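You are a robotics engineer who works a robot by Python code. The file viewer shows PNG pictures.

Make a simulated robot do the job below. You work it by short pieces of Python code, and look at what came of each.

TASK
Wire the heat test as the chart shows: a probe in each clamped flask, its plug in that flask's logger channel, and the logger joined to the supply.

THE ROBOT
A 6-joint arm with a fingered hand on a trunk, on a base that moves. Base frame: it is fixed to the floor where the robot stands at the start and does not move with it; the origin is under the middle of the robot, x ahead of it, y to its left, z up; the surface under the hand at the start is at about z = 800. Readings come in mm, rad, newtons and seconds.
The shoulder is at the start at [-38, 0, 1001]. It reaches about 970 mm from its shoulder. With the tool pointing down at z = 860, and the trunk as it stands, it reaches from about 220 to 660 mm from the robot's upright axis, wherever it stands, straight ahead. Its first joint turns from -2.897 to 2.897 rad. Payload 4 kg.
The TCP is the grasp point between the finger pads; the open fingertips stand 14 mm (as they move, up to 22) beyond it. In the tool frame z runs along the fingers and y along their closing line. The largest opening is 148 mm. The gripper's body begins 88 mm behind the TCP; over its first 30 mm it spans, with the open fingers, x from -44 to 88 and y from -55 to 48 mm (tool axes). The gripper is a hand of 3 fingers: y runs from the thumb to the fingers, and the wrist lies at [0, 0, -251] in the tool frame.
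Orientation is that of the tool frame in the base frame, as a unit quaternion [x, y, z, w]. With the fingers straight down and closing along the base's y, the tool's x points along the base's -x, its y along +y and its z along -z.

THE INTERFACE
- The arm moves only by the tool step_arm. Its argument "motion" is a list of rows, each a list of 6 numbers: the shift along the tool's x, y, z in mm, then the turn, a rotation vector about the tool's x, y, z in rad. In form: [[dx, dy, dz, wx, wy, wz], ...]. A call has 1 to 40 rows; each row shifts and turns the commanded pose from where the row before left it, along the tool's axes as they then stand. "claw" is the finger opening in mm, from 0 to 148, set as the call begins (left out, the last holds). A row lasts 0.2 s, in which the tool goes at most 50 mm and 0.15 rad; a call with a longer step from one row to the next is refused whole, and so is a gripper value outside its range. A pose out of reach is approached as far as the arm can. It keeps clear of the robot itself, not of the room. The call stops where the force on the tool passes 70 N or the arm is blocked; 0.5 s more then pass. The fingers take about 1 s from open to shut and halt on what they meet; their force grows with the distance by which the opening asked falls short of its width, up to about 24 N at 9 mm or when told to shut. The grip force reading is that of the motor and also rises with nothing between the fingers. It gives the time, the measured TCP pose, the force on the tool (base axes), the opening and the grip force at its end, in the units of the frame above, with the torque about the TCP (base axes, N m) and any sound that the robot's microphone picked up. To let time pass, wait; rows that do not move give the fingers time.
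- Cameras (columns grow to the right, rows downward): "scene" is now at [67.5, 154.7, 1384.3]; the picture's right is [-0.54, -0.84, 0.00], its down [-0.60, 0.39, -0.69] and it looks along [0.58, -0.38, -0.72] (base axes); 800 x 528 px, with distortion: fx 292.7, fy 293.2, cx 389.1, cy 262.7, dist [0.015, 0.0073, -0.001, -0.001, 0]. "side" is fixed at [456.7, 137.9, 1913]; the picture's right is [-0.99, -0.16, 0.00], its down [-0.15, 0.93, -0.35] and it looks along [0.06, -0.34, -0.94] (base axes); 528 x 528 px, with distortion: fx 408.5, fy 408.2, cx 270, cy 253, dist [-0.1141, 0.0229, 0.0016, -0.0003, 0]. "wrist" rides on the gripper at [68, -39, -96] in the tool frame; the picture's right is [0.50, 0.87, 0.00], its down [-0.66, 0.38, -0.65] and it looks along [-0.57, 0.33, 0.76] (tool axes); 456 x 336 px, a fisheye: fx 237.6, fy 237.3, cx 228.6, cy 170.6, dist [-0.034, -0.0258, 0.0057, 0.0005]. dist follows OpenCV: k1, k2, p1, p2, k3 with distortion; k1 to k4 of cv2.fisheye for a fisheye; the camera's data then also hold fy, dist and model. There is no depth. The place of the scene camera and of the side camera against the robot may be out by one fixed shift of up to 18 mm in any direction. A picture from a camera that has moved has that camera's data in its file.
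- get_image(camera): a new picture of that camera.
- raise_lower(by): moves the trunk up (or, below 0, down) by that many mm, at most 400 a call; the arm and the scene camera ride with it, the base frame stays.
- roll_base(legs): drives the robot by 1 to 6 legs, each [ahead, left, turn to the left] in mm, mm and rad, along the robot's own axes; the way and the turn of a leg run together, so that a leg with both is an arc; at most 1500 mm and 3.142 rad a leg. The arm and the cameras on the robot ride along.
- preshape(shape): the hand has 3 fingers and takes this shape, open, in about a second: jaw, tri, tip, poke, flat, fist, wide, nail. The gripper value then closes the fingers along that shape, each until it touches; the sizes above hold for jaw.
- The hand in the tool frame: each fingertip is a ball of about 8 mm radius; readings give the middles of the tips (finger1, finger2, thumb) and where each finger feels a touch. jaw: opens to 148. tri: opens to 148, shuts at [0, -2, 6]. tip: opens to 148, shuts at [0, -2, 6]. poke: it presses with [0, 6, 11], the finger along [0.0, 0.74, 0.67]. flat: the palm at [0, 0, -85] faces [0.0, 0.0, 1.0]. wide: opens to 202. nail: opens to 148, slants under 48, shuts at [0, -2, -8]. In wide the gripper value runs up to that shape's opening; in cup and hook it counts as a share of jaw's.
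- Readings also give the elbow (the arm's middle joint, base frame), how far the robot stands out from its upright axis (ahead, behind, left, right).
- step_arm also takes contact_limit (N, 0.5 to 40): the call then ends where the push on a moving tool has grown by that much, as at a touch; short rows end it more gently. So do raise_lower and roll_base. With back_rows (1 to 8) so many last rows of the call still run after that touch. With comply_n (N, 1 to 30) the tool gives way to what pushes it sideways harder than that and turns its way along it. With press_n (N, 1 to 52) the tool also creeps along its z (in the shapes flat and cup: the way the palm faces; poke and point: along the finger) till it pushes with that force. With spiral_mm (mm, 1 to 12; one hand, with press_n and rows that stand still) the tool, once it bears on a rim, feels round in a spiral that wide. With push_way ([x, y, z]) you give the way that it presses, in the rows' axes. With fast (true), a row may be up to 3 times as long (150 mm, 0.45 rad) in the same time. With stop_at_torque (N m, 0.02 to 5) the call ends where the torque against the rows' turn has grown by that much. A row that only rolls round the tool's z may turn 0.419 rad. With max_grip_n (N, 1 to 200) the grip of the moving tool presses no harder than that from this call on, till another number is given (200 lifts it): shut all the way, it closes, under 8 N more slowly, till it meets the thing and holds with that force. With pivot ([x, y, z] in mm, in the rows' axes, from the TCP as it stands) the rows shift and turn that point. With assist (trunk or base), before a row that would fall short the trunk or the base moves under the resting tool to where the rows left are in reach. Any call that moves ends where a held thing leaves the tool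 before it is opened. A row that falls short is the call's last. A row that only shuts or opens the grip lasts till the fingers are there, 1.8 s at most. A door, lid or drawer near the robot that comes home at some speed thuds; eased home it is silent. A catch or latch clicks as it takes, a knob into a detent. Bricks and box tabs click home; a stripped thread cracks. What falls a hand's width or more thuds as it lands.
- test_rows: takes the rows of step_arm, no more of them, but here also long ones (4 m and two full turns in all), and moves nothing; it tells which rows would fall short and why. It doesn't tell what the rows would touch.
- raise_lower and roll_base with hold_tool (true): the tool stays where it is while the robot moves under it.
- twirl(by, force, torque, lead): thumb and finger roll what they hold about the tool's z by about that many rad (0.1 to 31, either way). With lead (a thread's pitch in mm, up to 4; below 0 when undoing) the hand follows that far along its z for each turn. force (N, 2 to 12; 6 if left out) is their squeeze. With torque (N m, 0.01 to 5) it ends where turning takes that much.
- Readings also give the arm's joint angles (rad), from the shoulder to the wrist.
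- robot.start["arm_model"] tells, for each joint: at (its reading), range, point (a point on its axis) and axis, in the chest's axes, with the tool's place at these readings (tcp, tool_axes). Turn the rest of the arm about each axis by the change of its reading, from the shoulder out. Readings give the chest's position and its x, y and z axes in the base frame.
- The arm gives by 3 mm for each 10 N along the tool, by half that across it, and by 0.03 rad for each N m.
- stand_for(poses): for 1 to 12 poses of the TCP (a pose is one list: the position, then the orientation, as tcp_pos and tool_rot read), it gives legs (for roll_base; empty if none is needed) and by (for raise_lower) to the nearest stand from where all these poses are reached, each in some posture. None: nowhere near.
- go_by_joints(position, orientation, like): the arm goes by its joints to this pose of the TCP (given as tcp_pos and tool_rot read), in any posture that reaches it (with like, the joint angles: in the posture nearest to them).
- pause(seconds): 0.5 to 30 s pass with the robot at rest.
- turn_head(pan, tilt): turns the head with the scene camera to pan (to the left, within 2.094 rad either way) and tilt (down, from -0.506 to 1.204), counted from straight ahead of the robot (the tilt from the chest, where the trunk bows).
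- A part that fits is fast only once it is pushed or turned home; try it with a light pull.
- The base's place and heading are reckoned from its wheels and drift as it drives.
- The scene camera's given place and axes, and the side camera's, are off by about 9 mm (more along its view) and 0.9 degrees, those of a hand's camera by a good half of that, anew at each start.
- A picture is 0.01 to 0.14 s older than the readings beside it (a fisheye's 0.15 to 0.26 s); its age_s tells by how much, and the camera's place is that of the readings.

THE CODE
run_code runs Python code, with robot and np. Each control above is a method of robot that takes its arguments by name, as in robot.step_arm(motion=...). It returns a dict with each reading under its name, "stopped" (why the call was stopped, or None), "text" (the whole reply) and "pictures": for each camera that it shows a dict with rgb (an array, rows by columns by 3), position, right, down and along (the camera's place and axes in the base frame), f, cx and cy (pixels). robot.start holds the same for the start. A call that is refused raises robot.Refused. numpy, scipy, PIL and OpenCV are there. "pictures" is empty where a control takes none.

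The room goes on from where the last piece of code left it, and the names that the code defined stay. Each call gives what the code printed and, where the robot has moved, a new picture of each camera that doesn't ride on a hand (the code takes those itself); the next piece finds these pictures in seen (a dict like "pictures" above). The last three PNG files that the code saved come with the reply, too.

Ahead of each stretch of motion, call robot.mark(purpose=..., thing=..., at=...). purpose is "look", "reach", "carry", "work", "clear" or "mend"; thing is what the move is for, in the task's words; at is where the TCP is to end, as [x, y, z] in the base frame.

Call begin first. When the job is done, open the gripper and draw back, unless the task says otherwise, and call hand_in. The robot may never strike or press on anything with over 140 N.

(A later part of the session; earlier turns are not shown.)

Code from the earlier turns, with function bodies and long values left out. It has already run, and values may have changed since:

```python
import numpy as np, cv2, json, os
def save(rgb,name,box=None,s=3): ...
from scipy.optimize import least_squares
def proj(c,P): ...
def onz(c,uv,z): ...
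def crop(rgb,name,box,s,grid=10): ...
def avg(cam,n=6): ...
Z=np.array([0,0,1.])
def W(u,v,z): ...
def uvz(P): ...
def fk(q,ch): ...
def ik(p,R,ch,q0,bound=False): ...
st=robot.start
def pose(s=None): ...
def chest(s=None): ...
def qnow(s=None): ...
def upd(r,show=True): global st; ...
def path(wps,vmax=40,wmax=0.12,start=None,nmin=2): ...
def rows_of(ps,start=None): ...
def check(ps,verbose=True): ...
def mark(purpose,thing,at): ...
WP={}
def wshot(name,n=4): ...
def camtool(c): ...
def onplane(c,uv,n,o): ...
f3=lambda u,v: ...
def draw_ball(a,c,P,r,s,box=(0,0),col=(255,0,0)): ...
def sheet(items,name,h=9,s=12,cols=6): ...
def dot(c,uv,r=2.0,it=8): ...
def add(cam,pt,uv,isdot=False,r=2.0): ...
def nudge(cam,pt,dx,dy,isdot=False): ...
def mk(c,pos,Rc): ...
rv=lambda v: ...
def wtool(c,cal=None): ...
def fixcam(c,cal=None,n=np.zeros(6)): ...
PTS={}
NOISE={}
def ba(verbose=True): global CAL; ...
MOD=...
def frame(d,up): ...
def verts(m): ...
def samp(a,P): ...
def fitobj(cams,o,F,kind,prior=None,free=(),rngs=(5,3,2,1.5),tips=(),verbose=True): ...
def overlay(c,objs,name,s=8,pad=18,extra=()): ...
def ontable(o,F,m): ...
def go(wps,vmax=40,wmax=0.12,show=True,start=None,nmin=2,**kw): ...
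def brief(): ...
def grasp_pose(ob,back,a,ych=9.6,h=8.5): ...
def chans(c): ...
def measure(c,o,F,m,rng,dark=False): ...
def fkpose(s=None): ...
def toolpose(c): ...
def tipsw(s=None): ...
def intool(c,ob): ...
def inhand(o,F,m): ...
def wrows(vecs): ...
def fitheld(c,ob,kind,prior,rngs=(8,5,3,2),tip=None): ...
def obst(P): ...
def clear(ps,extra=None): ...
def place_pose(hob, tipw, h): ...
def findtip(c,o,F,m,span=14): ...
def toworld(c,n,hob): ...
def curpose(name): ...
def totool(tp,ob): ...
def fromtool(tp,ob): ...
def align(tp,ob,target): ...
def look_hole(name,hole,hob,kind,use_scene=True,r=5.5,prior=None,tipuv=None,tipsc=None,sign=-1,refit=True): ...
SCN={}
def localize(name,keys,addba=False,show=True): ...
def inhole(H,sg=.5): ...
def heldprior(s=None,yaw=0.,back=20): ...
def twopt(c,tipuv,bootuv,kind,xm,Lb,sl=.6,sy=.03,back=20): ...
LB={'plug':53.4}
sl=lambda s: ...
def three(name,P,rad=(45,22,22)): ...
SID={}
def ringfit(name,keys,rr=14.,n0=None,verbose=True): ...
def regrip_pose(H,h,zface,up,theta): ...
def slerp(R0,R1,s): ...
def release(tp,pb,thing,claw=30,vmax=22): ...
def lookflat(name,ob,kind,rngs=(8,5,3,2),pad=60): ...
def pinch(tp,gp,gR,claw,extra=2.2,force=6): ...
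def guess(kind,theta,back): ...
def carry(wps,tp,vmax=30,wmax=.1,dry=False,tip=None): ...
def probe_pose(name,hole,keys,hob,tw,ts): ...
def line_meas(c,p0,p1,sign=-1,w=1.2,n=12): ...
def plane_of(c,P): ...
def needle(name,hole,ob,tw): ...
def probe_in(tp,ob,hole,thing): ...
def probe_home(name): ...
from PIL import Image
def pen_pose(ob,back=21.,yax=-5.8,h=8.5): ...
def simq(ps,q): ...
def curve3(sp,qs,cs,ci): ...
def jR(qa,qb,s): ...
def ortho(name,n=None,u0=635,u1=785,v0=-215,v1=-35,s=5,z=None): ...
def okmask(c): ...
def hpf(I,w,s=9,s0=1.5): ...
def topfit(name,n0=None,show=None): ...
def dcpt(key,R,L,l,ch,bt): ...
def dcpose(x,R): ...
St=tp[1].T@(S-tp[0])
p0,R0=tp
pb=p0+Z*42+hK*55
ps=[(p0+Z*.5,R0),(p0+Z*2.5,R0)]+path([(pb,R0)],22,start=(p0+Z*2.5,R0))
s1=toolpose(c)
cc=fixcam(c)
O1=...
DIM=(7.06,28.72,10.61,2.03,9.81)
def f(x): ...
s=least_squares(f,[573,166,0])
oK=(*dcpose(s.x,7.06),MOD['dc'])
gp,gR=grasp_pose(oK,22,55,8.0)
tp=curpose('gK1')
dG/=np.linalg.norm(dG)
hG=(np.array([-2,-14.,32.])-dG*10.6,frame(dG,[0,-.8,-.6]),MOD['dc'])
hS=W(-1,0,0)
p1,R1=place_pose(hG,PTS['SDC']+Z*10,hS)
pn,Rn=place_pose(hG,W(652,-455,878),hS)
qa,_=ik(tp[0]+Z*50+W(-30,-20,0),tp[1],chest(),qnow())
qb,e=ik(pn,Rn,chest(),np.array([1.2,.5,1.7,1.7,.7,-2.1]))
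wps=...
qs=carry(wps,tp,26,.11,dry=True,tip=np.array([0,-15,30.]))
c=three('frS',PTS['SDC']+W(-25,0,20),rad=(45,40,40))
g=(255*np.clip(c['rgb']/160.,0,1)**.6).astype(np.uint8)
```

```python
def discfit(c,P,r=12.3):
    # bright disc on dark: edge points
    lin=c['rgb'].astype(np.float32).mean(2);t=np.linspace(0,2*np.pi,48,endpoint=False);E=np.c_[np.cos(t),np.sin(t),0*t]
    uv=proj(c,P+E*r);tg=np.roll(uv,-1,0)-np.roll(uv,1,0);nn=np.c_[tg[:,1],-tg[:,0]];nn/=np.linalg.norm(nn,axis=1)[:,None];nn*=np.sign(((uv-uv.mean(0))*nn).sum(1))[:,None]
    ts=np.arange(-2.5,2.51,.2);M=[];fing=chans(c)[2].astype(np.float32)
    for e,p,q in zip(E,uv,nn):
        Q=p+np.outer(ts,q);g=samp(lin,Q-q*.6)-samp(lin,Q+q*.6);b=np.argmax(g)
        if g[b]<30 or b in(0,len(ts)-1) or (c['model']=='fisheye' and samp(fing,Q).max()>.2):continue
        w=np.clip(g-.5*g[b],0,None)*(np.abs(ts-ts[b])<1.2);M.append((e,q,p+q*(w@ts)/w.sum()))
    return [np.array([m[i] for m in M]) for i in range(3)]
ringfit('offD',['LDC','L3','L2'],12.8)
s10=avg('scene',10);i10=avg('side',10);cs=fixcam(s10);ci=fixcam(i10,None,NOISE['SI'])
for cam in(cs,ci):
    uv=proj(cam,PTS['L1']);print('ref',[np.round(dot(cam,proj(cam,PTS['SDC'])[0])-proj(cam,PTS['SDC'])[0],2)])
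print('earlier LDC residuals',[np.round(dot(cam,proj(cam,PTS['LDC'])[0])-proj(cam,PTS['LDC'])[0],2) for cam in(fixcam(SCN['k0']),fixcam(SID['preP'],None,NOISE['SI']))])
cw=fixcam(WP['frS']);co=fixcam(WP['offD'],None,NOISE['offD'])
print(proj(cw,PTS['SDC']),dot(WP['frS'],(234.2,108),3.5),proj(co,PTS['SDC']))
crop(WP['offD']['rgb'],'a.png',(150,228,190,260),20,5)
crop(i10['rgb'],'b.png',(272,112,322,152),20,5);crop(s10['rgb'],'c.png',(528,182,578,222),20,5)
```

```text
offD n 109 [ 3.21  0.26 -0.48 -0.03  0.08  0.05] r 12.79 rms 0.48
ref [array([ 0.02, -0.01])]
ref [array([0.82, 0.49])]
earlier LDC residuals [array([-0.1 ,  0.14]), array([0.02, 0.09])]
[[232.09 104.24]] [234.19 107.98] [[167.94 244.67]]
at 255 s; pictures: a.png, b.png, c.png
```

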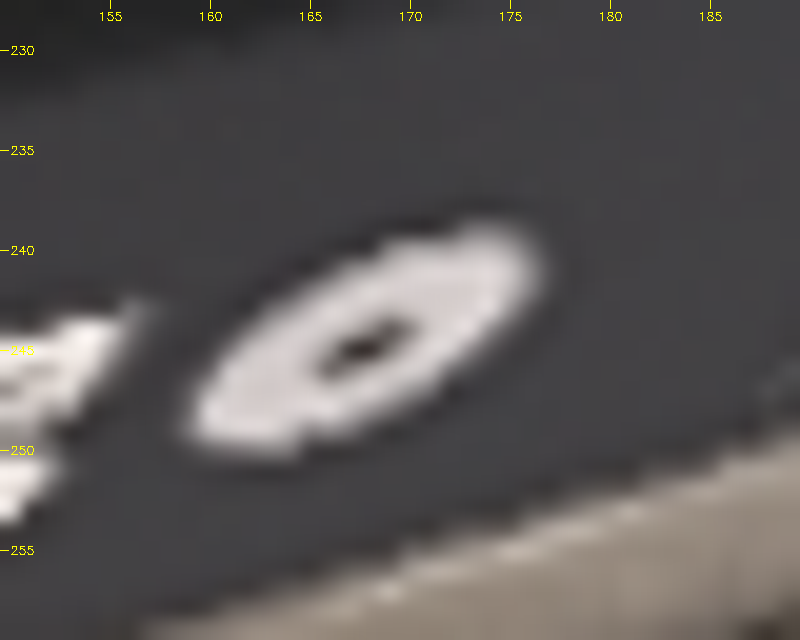

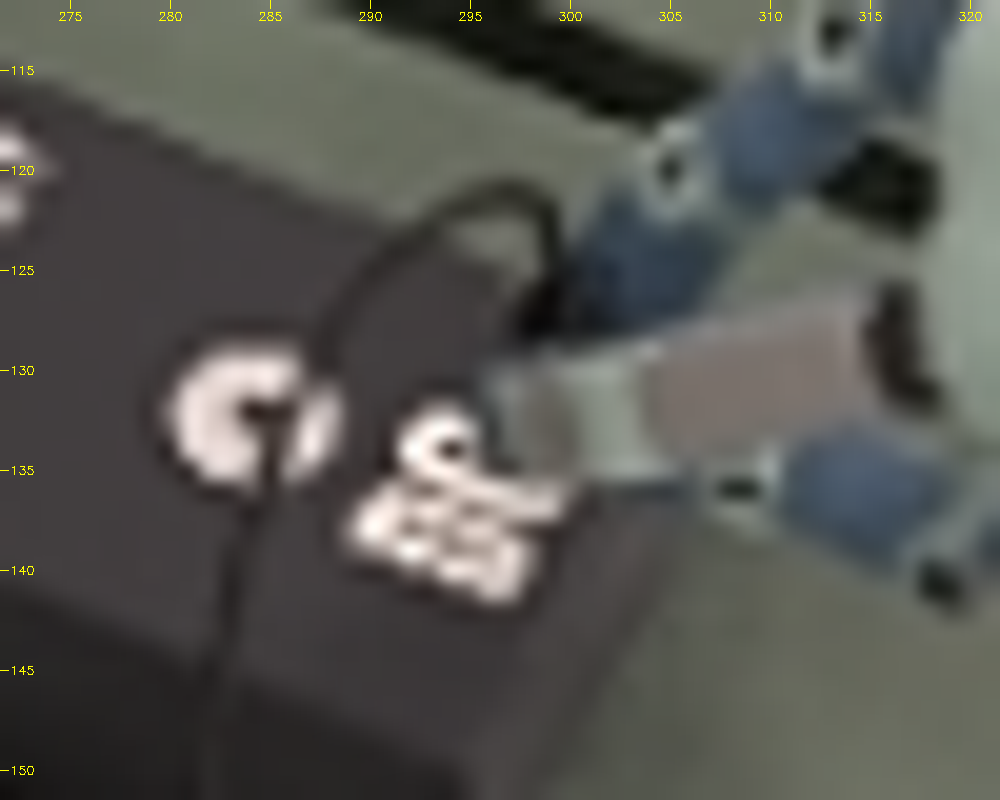

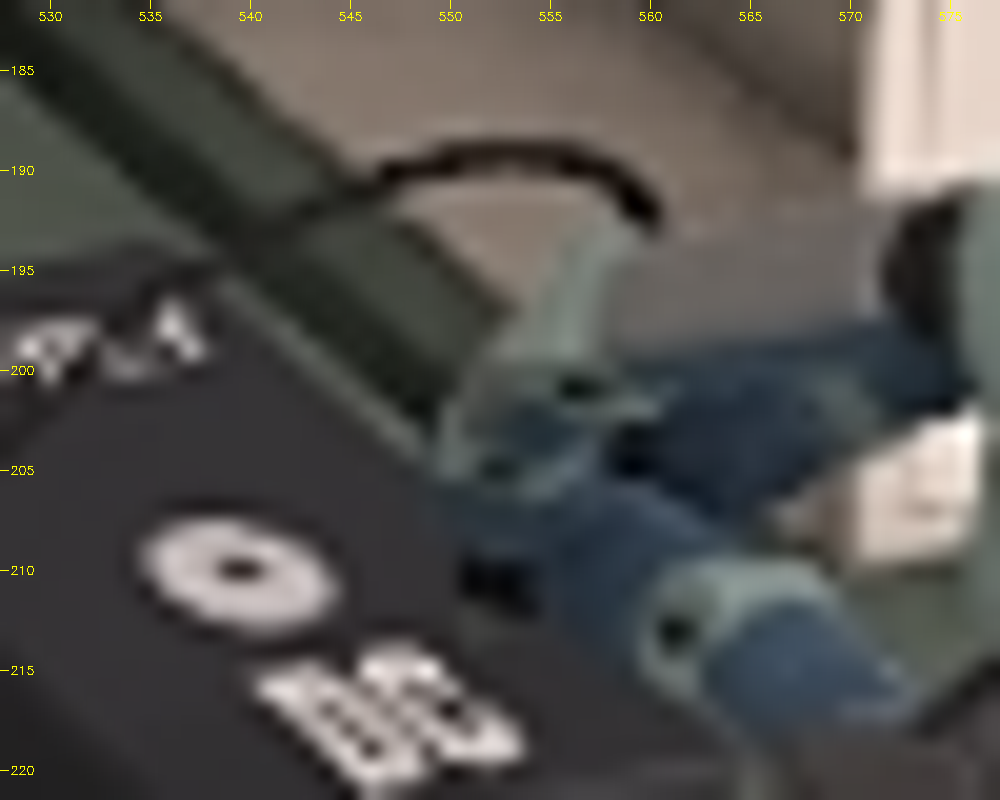

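```python
for nm,cam in(('offD',co),('scene',cs),('side',fixcam(SID['k0'],None,NOISE['SI']))):
    E,N,Q=discfit(cam,PTS['SDC'])
    s=least_squares(lambda x:((proj(cam,PTS['SDC']+E*x[2])+x[:2]-Q)*N).sum(1),[0,0,12.3],loss='soft_l1',f_scale=.3);print(nm,len(E),s.x,np.sqrt(np.mean(s.fun**2)))
def disclocal(name,r=12.3,sr=.1,hole=None,sp=2.):
    c=WP[name];n=np.zeros(6)
    if hole is not None:
        n=least_squares(lambda x:np.r_[(proj(fixcam(c,None,x),PTS['SDC'])[0]-hole)/.3,x/[sp,sp,sp,.5,.5,.5]],n).x
    for it in range(3):
        E,N,Q=discfit(fixcam(c,None,n),PTS['SDC'],r)
        s=least_squares(lambda x:np.r_[((proj(fixcam(c,None,x[:6]),PTS['SDC']+E*x[6])-Q)*N).sum(1)/.4,x[:6]/[sp,sp,sp,.5,.5,.5],(x[6]-r)/sr],np.r_[n,r],loss='soft_l1');n=s.x[:6]
    print(name,len(E),'n',n,'uv',uvz(n[:3]),'r %.2f'%s.x[6],'rms %.2f'%(np.sqrt(np.mean(s.fun[:-7]**2))*.4));NOISE[name]=n;return curpose(name)
for r in(12.0,12.3,12.6): tp=disclocal('frS',r,.03,(234.2,108))
tp=disclocal('frS',12.3,1,(234.2,108))
T=np.array(st['fingertips']);xm=(T[0,0]+T[1,0])/2;print(xm)
for sy in(.03,.15): hP=twopt(WP['frS'],(212.3,122.8),(271,181),'dc',.2,LB['dc'],sl=.4,sy=sy,back=22)
```

```text
offD 48 [-0.3   0.09 12.44] 0.12090415166422144
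scene 48 [-0.04  0.21 12.43] 0.10489652755034869
side 48 [-0.02  0.08 12.44] 0.07153199413519923
frS 48 n [ 4.6  -2.53 -5.98  0.09  0.03 -0.01] uv [ 5.14 -1.04 -5.98] r 12.01 rms 0.15
frS 48 n [ 1.84 -0.01 -4.09  0.09  0.01  0.01] uv [ 1.76  0.54 -4.09] r 12.31 rms 0.15
frS 48 n [-0.6   2.23 -2.42  0.06 -0.01  0.02] uv [-1.24  1.95 -2.42] r 12.60 rms 0.14
frS 48 n [ 0.09  1.59 -2.9   0.07 -0.01  0.02] uv [-0.39  1.54 -2.9 ] r 12.51 rms 0.14
0.7000000000000002
in-plane length 48.1 tip [ -0.76 -14.64  31.28] d [-0.03 -0.76  0.65] theta 49.3
in-plane length 48.1 tip [ -0.85 -14.6   31.44] d [-0.03 -0.75  0.66] theta 48.8
at 255 s; pictures: none, as the robot has not moved
```

```python
tl=[]
for nm in('ovD','ovD3','frS'):
    g=(255*np.clip(WP[nm]['rgb']/190.,0,1)**.6).astype(np.uint8);tl.append(np.vstack([crop(g,'a.png',(204,116,244,146),12,5),crop(g,'a.png',(242,160,282,190),12,5)]))
    print(nm,WP[nm]['tips'].round(1).tolist())
Image.fromarray(np.hstack(tl)).save('a.png')
h_=twopt(WP['ovD3'],(212.0,126.0),(272.8,181.8),'dc',-.7,LB['dc'],sl=.4,sy=.15,back=21)
print('true',St+2.7*np.array([-.095,-.735,.675]))
```

```text
ovD [[9.9, 4.2, 4.5], [-10.5, 3.5, 3.8], [0.4, -3.9, 4.3]]
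ovD3 [[9.9, 4.2, 4.5], [-12.1, 4.8, 4.2], [0.1, -3.0, 3.6]]
frS [[11.0, 4.0, 5.2], [-9.6, 4.2, 5.0], [0.6, -3.9, 4.3]]
in-plane length 47.5 tip [ -2.62 -13.82  30.9 ] d [-0.06 -0.77  0.64] theta 50.5
true [ -2.92 -13.35  30.82]
at 255 s; pictures: a.png
```

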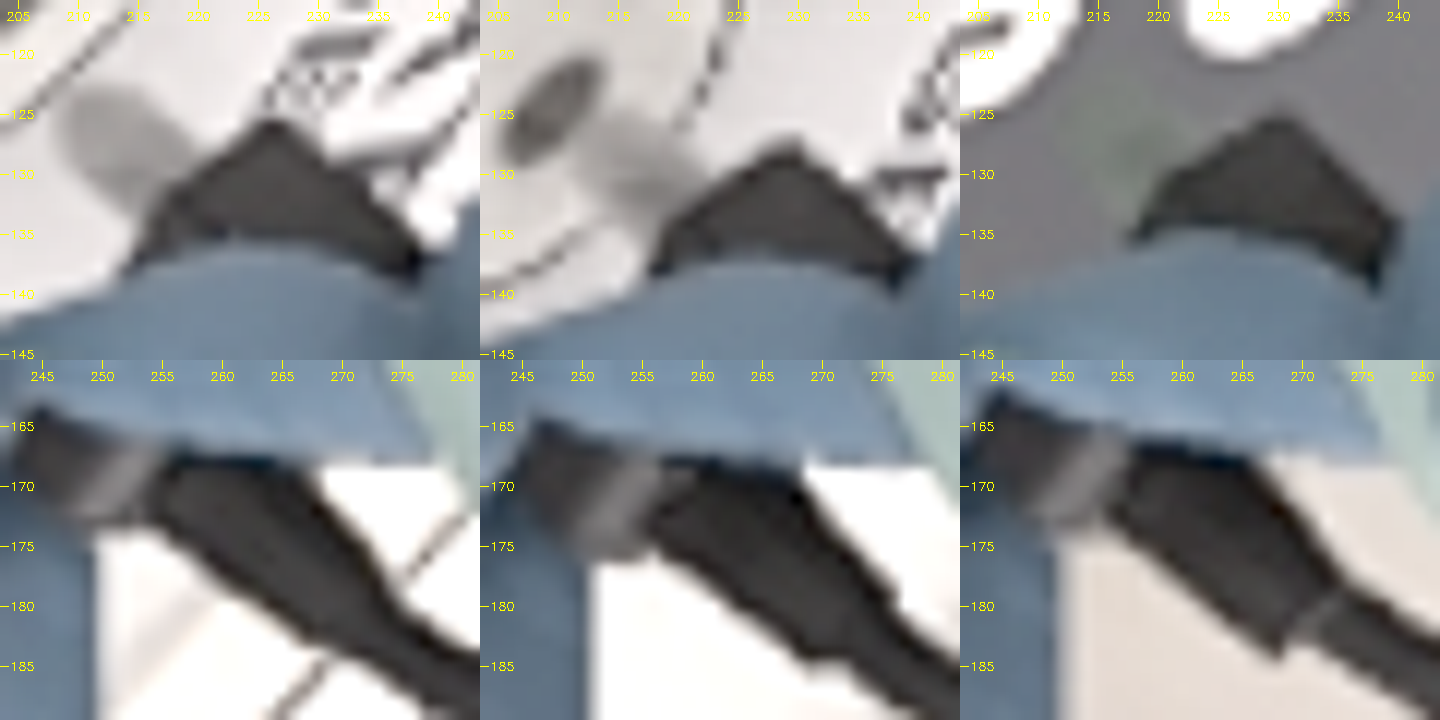

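```python
tp=disclocal('frS',12.44,.04,(234.2,108))
hP=twopt(WP['frS'],(212.3,122.8),(271,181),'dc',0.,LB['dc'],sl=.4,sy=.15,back=22)
p1,R1=place_pose(hP,PTS['SDC']+Z*5.5,hS)
pq,Rq=place_pose(hP,PTS['SDC']+Z*13+W(-17,0,0),hS)
mark('carry','DC lead plug for the supply',p1)
go([(pq,Rq),(p1,R1)],11,.06,start=tp,max_grip_n=9)
c=three('ovS',PTS['SDC']+Z*20,rad=(45,22,22));c=wshot('ovS',10);g=(255*np.clip(c['rgb']/230.,0,1)**.6).astype(np.uint8);crop(g,'c.png',(185,92,290,195),10,5)
```

```text
frS 48 n [ 0.67  1.06 -3.29  0.08 -0.    0.01] uv [ 0.32  1.22 -3.29] r 12.44 rms 0.14
in-plane length 48.2 tip [ -0.91 -14.58  31.56] d [-0.03 -0.76  0.65] theta 49.2
time_s: 256.8 | tcp_pos: [516.8, -643.7, 894.6] | force: [0.4, 0.5, -1.0] | torque: [0.03, -0.05, -0.01] | finger_gap: 4.3 | gripper_force: 9.4 | fingertips: [[11.1, 3.1, 5.2], [-10.0, 4.2, 5.4], [0.6, -3.9, 4.3]] | touch: [[6.6, 3.6, 9.0], [-4.7, 3.5, 8.5], -] | joint angles: [1.14, 0.764, 0.0, 1.312, 1.328, 0.756, -1.681]
  off [ 0.01 -0.99  1.89] [-0.15 -0.01  0.  ]
at 257 s; pictures: scene, side, a.png, b.png, c.png
```

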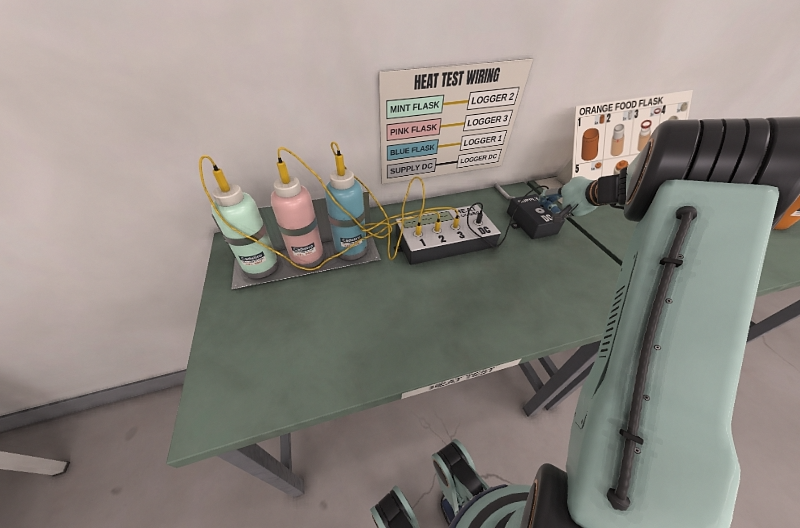

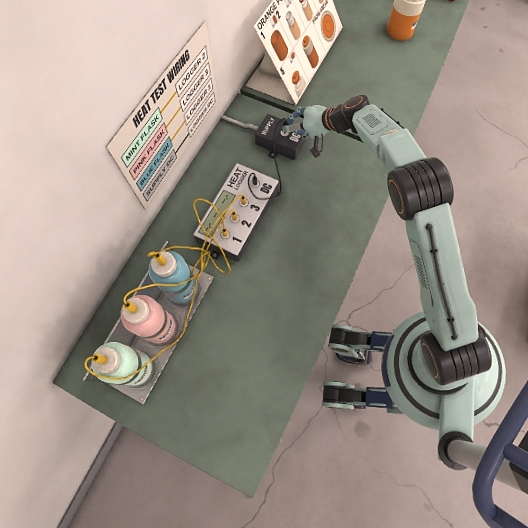

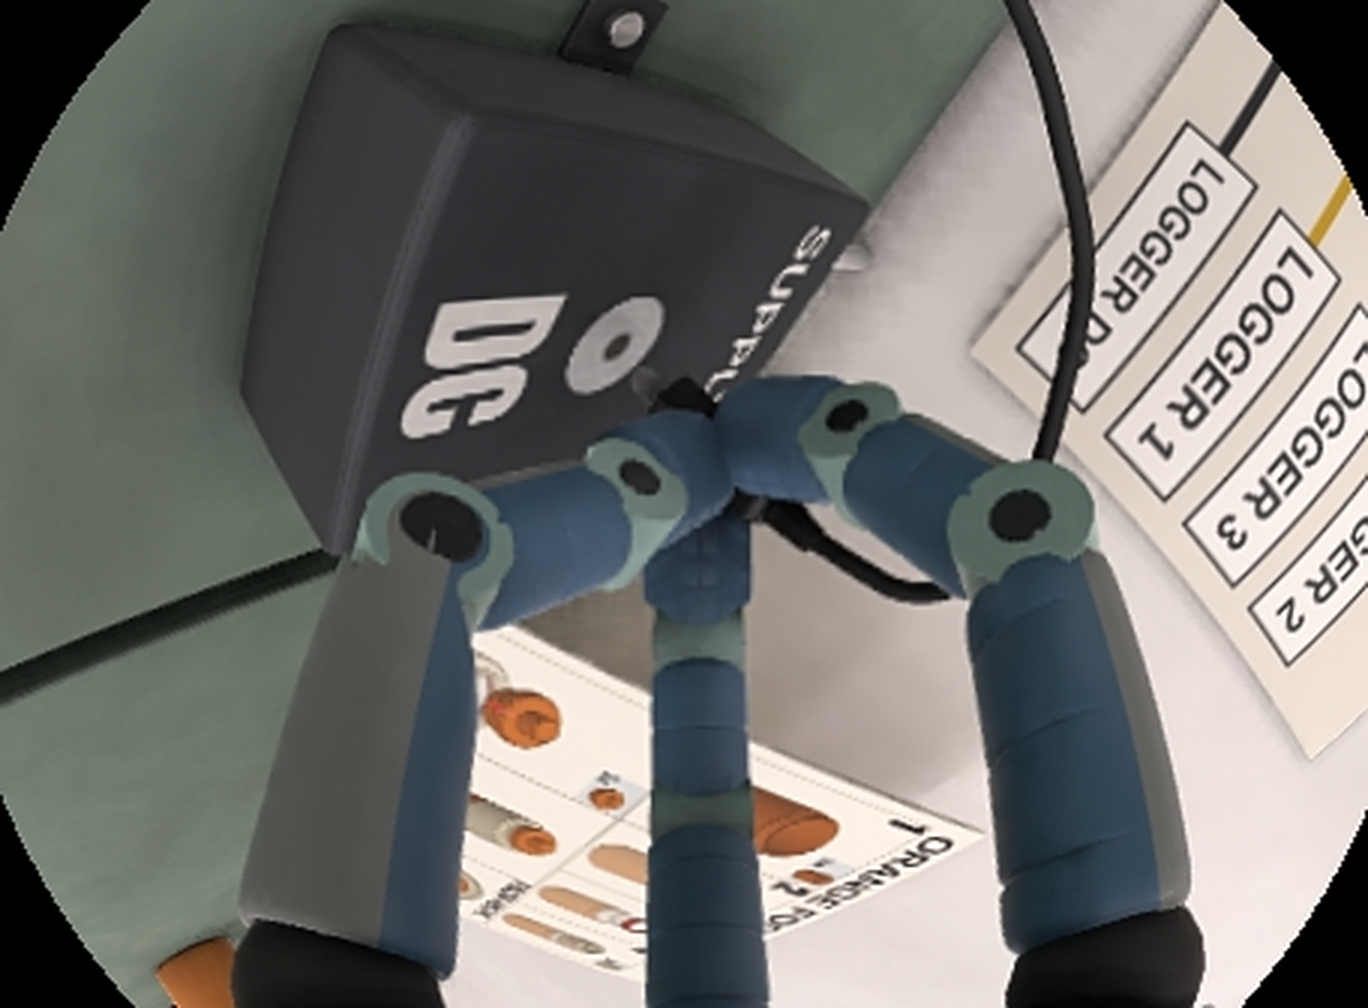

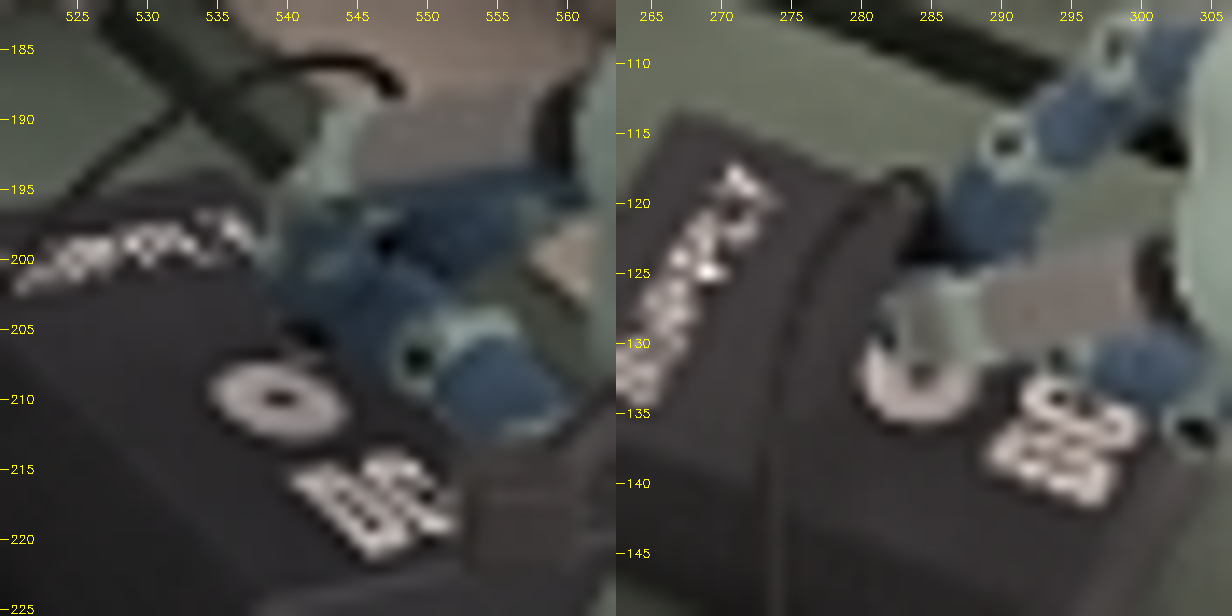

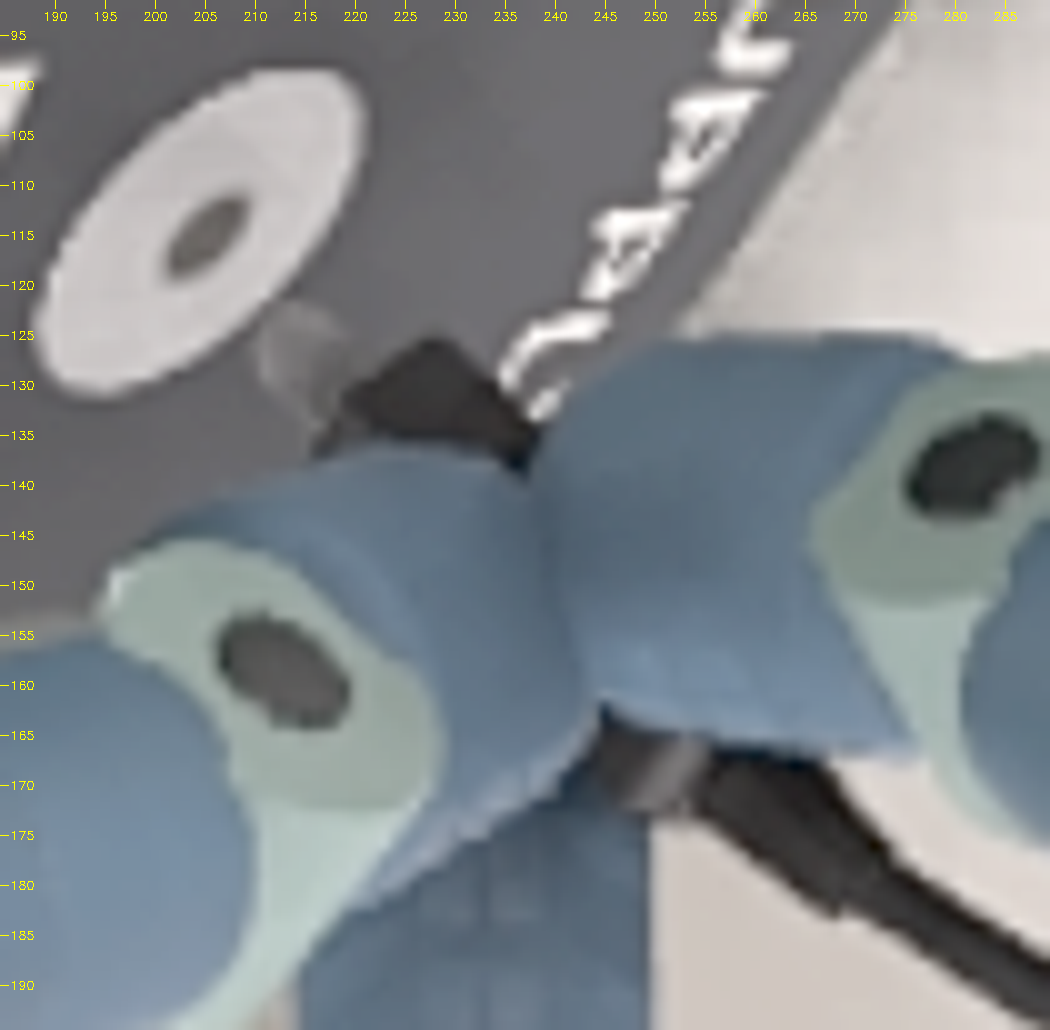

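```python
tp=disclocal('ovS',12.44,.04,dot(WP['ovS'],(205.1,115.2),5.5))
hP=twopt(WP['ovS'],(211.2,123.0),(270.6,179.7),'dc',0.1,LB['dc'],sl=.4,sy=.15,back=22)
ob=fromtool(tp,hP);tip=ob[0]+ob[1][:,0]*10.6;print('tip-hole',uvz(tip-PTS['SDC']),uvz(ob[1][:,0])*100)
ciD=fixcam(SID['ovD'],None,NOISE['SI']);ciS=fixcam(SID['ovS'],None,NOISE['SI']);tD=ringfit('ovD',['LDC','L3'],12.8,verbose=False)
for (a,b,hh) in(((260.1,166.5),(290.4,115.8),19),((267.9,159.8),(298.1,109),42)):
    a=dot(ciD,a,1.4);b=dot(ciS,b,1.4);P=onz(ciD,a,tD[0][2]+hh);Pt=tD[1].T@(P-tD[0]);Pw=tp[0]+tp[1]@Pt
    print(a,b,Pt,'side says hand is off by',uvz(onz(ciS,b,Pw[2])-Pw))
csS=fixcam(SCN['ovS']);print(proj(csS,[tip,ob[0],PTS['SDC']]));crop(SCN['ovS']['rgb'],'a.png',(532,198,550,216),40,1)
```

```text
ovS 48 n [ 0.63  0.4  -0.63  0.01  0.03  0.  ] uv [ 0.48  0.57 -0.63] r 12.44 rms 0.13
in-plane length 47.5 tip [ -1.56 -15.01  31.95] d [-0.05 -0.75  0.66] theta 49.0
tip-hole [ 0.88 -1.56  6.22] [  0.56  -2.72 -99.96]
[260.17 166.56] [290.41 115.83] [-23.86  19.77  -6.41] side says hand is off by [-1.11  1.86  0.  ]
[267.89 159.66] [298.2  108.87] [-38.6   27.56 -34.33] side says hand is off by [-1.28  1.25  0.  ]
[[540.59 207.93]
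 [541.88 204.91]
 [539.52 209.95]]
at 257 s; pictures: a.png
```

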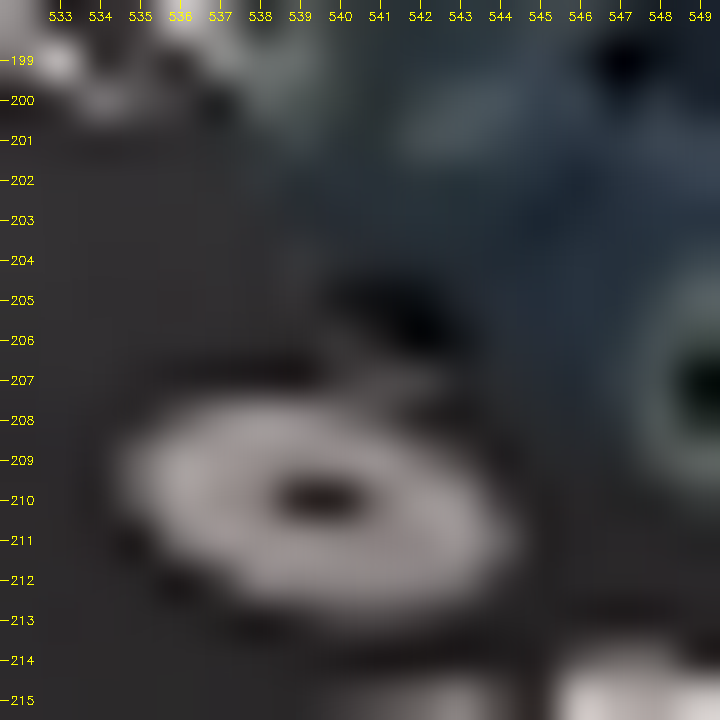

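```python
tpc=(tp[0]+W(-.5,.25,.2),tp[1]);ob=fromtool(tpc,hP)
al=align(tpc,ob,PTS['SDC']+Z*3.5)
mark('work','DC lead plug for the supply',al[0]-Z*14)
ps=[(tpc[0]+(al[0]-tpc[0])*s_,slerp(tpc[1],al[1],s_)) for s_ in(.5,1)]+[(al[0]-Z*z,al[1]) for z in(1.2,2.4,3.6,4.8,6,7.2)]
upd(robot.step_arm(motion=rows_of(ps,tpc),contact_limit=2.2),False);brief()
c=wshot('inS',8);tp=disclocal('inS',12.44,.04)
ob=fromtool(tp,hP);cw=fixcam(c,None,NOISE['inS']);print('pred',uvz(ob[0]+ob[1][:,0]*10.6-PTS['SDC']))
overlay({**cw,'rgb':(255*np.clip(c['rgb']/200.,0,1)**.7).astype(np.uint8)},[ob],'a.png',s=10,pad=30,extra=[PTS['SDC']])
```

```text
time_s: 258.8 | tcp_pos: [516.2, -644.2, 885.5] | force: [0.1, 0.6, 1.1] | torque: [0.01, -0.01, 0.05] | finger_gap: 4.4 | gripper_force: 9.8 | fingertips: [[10.3, 3.9, 5.1], [-10.0, 4.2, 5.4], [0.4, -2.4, 4.5]] | touch: [[5.9, 5.7, 9.1], [-6.0, 5.0, 8.9], -] | joint angles: [1.141, 0.785, 0.0, 1.3, 1.332, 0.771, -1.672]
inS 40 n [ 1.46 -0.09 -0.39  0.1   0.01  0.  ] uv [ 1.42  0.35 -0.39] r 12.44 rms 0.29
pred [ 1.25 -0.9  -2.04]
at 259 s; pictures: scene, side, a.png
```

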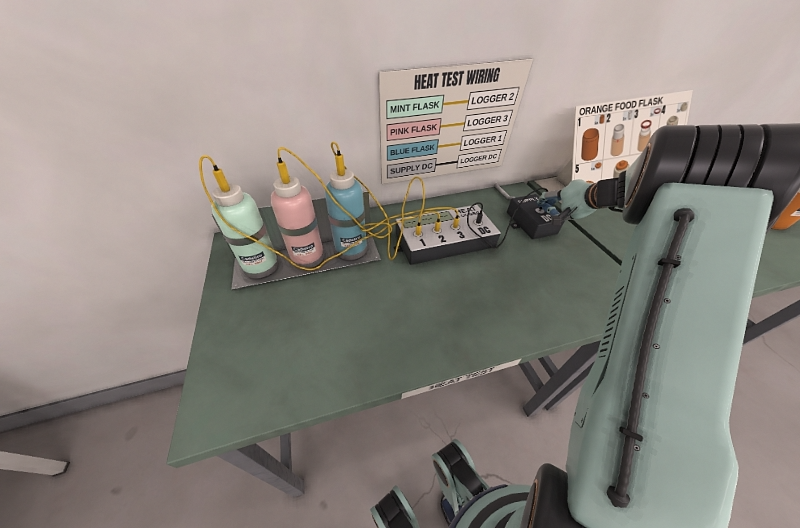

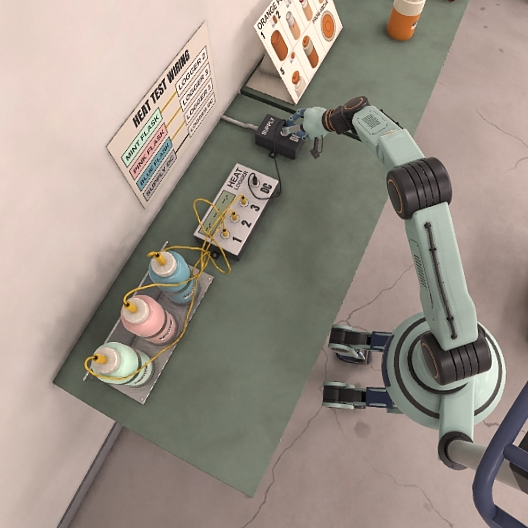

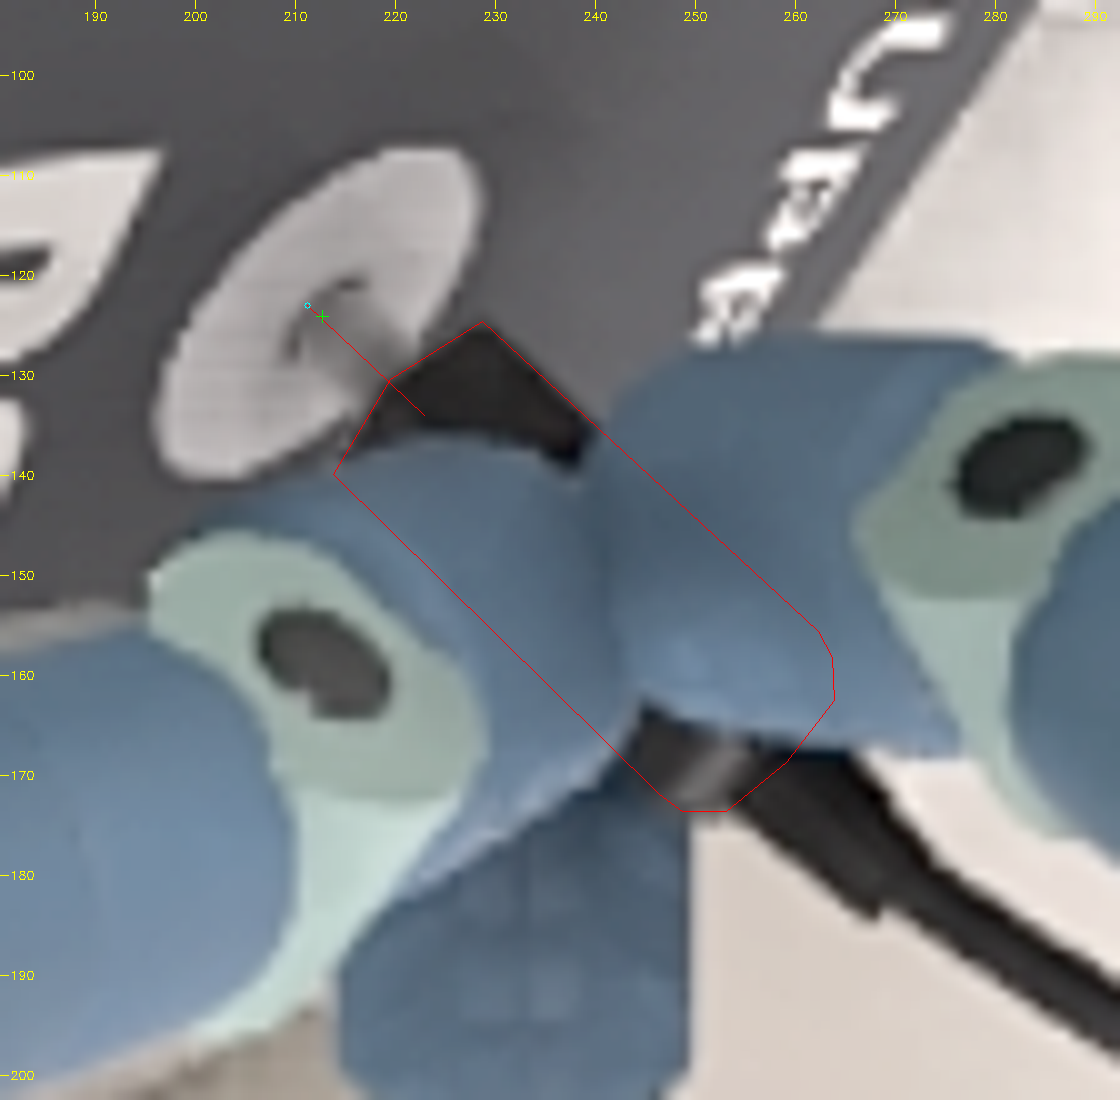

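```python
upd(robot.step_arm(motion=wrows([W(-.3,.3,-1.2)]+[-Z*1.3]*4),contact_limit=6,max_grip_n=13),False);brief()
c=wshot('inS2',8);tp=disclocal('inS2',12.44,.04)
ob=fromtool(tp,hP);cw=fixcam(c,None,NOISE['inS2']);print('pred',uvz(ob[0]+ob[1][:,0]*10.6-PTS['SDC']),uvz(tp[0]-PTS['SDC']))
overlay({**cw,'rgb':(255*np.clip(c['rgb']/200.,0,1)**.7).astype(np.uint8)},[ob],'a.png',s=10,pad=30,extra=[PTS['SDC']])
```

```text
time_s: 260.0 | tcp_pos: [514.7, -642.3, 882.0] | force: [-0.4, 0.9, 5.2] | torque: [-0.03, -0.1, -0.02] | finger_gap: 5.1 | gripper_force: 13.1 | fingertips: [[10.3, 3.9, 5.1], [-10.0, 4.2, 5.4], [-0.3, -2.9, 3.2]] | touch: [[6.6, 4.2, 9.2], [-4.7, 5.5, 9.2], -] | joint angles: [1.141, 0.791, 0.0, 1.306, 1.346, 0.77, -1.689]
inS2 35 n [ 1.79 -0.19  0.18 -0.07  0.04  0.  ] uv [1.76 0.35 0.18] r 12.44 rms 0.40
pred [ 0.22  0.37 -5.22] [-14.28   0.73  26.98]
at 260 s; pictures: scene, side, a.png
```

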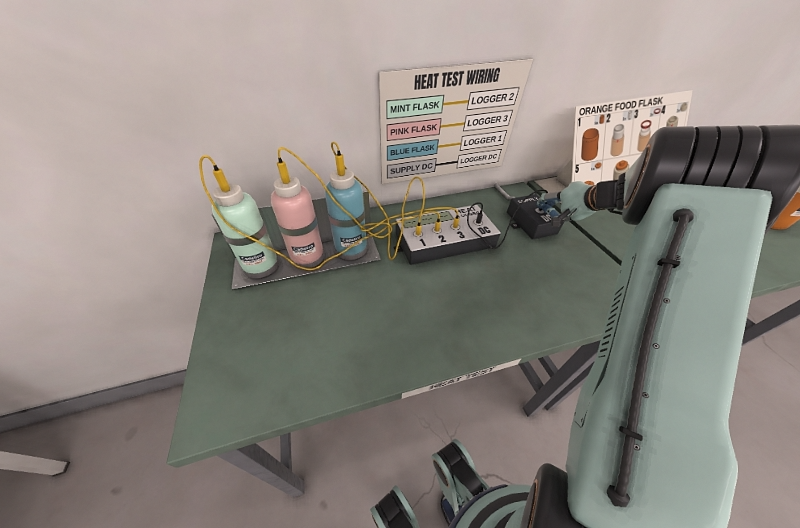

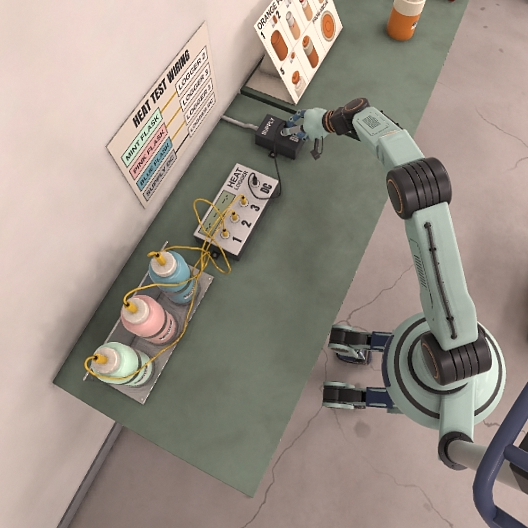

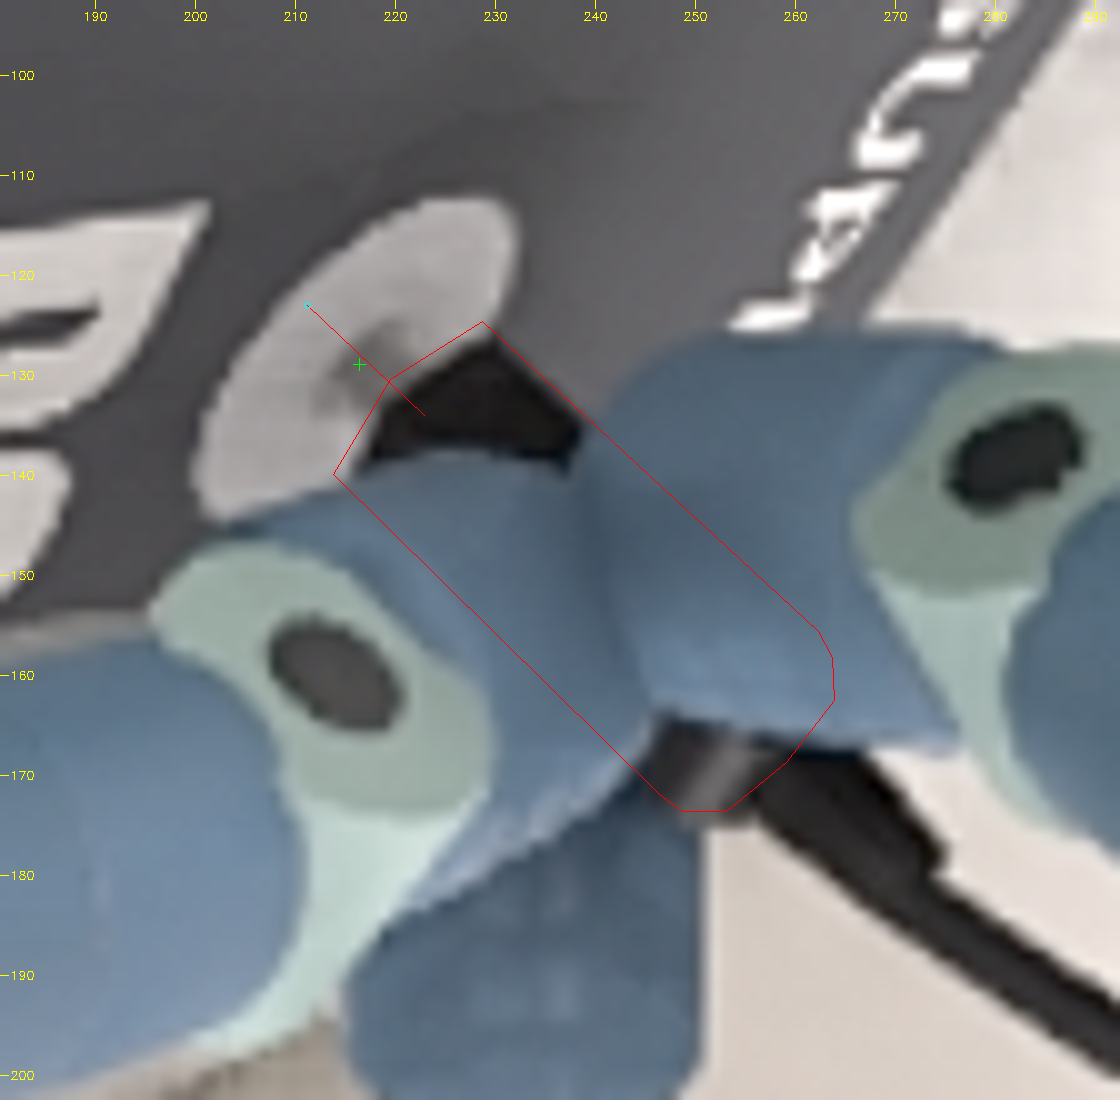

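```python
Cc=tp[0]+tp[1]@np.array([0,8.,9.5])
ax=np.cross(hS,Z);ax/=np.linalg.norm(ax);Rc=rv(ax*np.radians(12));Rn_=Rc@tp[1];pn_=Cc+Rc@(tp[0]-Cc)+W(-.4,0,0)
print('theta',np.degrees(np.arccos(-Rn_[2,2])),uvz(pn_-tp[0]))
mark('work','DC lead plug for the supply',pn_-Z*11)
ps=path([(pn_-Z*1.5,Rn_)],3,.045,start=tp)+[(pn_+W(-.4,0,0)-Z*(1.5+1.45*i),Rn_) for i in range(1,10)]
upd(robot.step_arm(motion=rows_of(ps,tp),contact_limit=11),False);brief()
c=wshot('inS3',8);tp=disclocal('inS3',12.44,.04);cw=fixcam(c,None,NOISE['inS3']);print(uvz(tp[0]-PTS['SDC']))
overlay({**cw,'rgb':(255*np.clip(c['rgb']/200.,0,1)**.7).astype(np.uint8)},[(PTS['SDC']+Z*1.,frame(-Z,hS),MOD['dc'])],'a.png',s=10,pad=30,extra=[PTS['SDC']])
```

```text
theta 37.49559069326185 [-0.11  0.    2.58]
time_s: 263.5 | tcp_pos: [516.0, -643.7, 874.0] | force: [1.5, -0.4, 11.0] | torque: [-0.08, -0.15, 0.03] | finger_gap: 5.2 | gripper_force: 12.8 | fingertips: [[10.7, 5.5, 5.1], [-9.9, 6.3, 4.7], [-0.7, -0.4, 1.7]] | touch: [[6.6, 7.6, 11.7], [-5.9, 6.8, 10.5], -] | joint angles: [1.108, 0.827, 0.0, 1.133, 0.93, 0.808, -1.281] | heard: snap
inS3 17 n [ 0.76  0.32  0.8   0.   -0.02  0.  ] uv [0.63 0.54 0.8 ] r 12.44 rms 0.14
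[-14.36  -0.58  19.06]
at 264 s; pictures: scene, side, a.png
```

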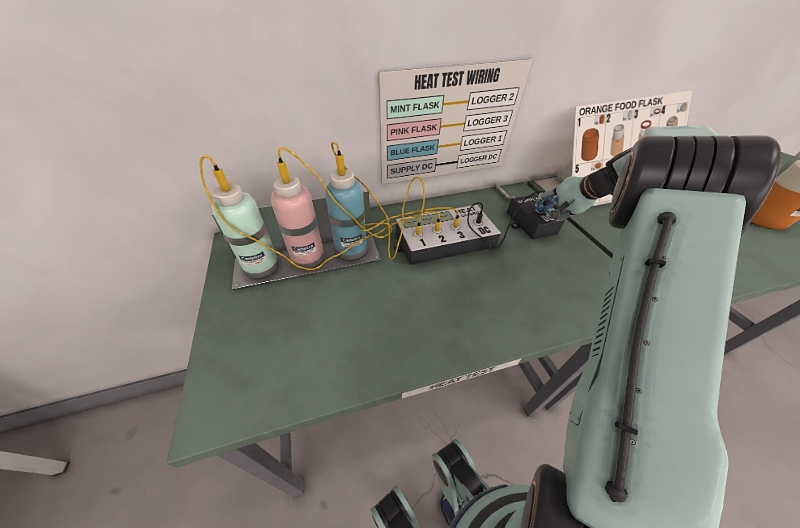

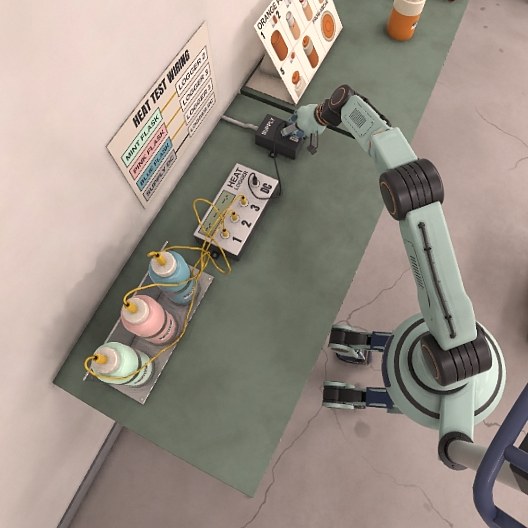

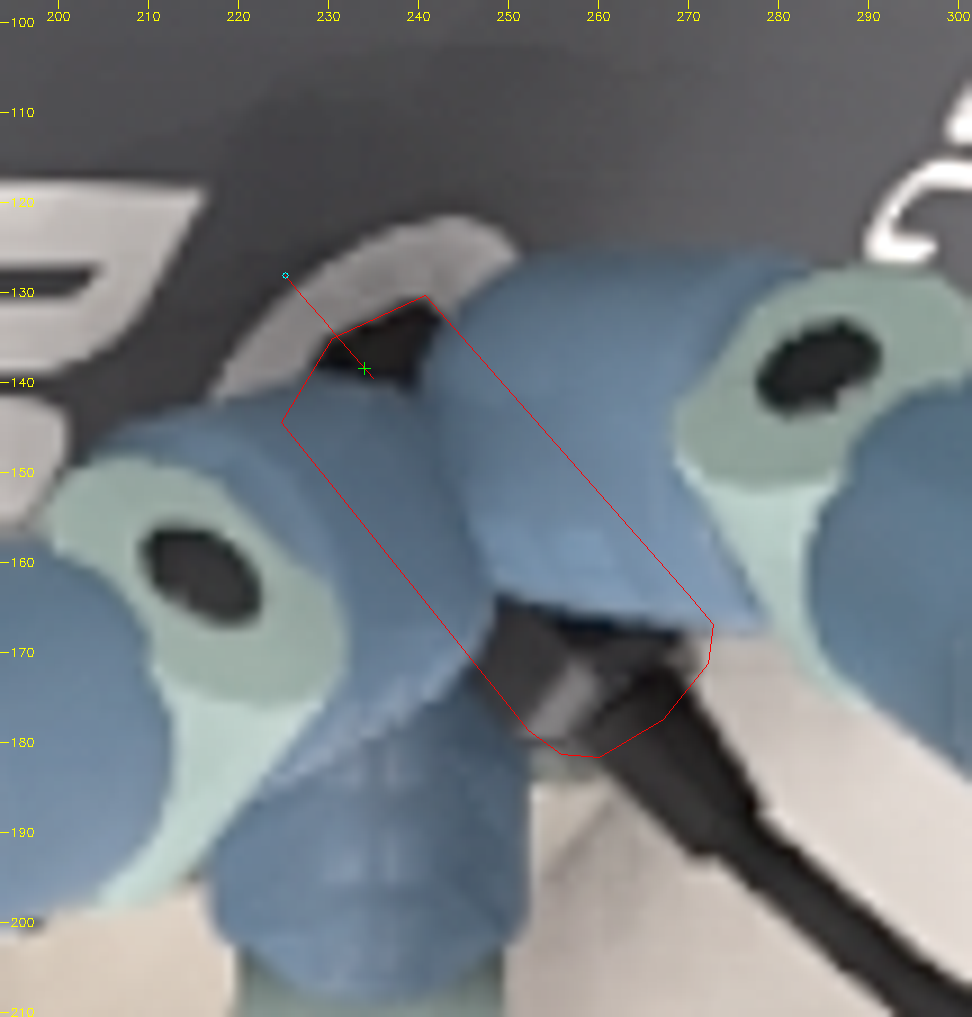

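```python
p0,R0=tp;pb=p0+Z*120+hS*150
mark('clear','DC lead plug for the supply',pb)
ps=[(p0+Z*.5,R0),(p0+Z*2.5,R0)]+path([(p0+Z*40+hS*50,R0),(pb,R0)],26,start=(p0+Z*2.5,R0));check(ps)
upd(robot.step_arm(motion=rows_of(ps,(p0-Z*3.5,R0)),claw=36),False);brief()
c=wshot('end',8);save(c['rgb'],'a.png',None,3)
SCN['end']=avg('scene',8);SID['end']=avg('side',8)
crop(SCN['end']['rgb'],'b.png',(190,130,570,300),4,0);crop(SID['end']['rgb'],'c.png',(70,100,320,410),4,0)
```

```text
rows 12 qend [ 1.34  0.47  1.49  0.95  0.98 -1.45] err 0.000 margin [1.52 1.23 1.07 1.9  1.02 1.55] min|q5| 0.81 maxdq [0.03 0.05 0.06 0.01 0.03 0.03]
time_s: 266.3 | tcp_pos: [373.6, -597.6, 991.1] | force: [-0.1, -0.3, 0.4] | torque: [0.05, 0.0, 0.02] | finger_gap: 36.7 | gripper_force: 0.1 | fingertips: [[22.8, 13.1, 5.5], [-23.5, 13.4, 5.8], [0.2, -26.2, 6.4]] | joint angles: [1.342, 0.471, 0.0, 1.497, 0.935, 0.983, -1.445]
at 266 s; pictures: scene, side, a.png, b.png, c.png
```

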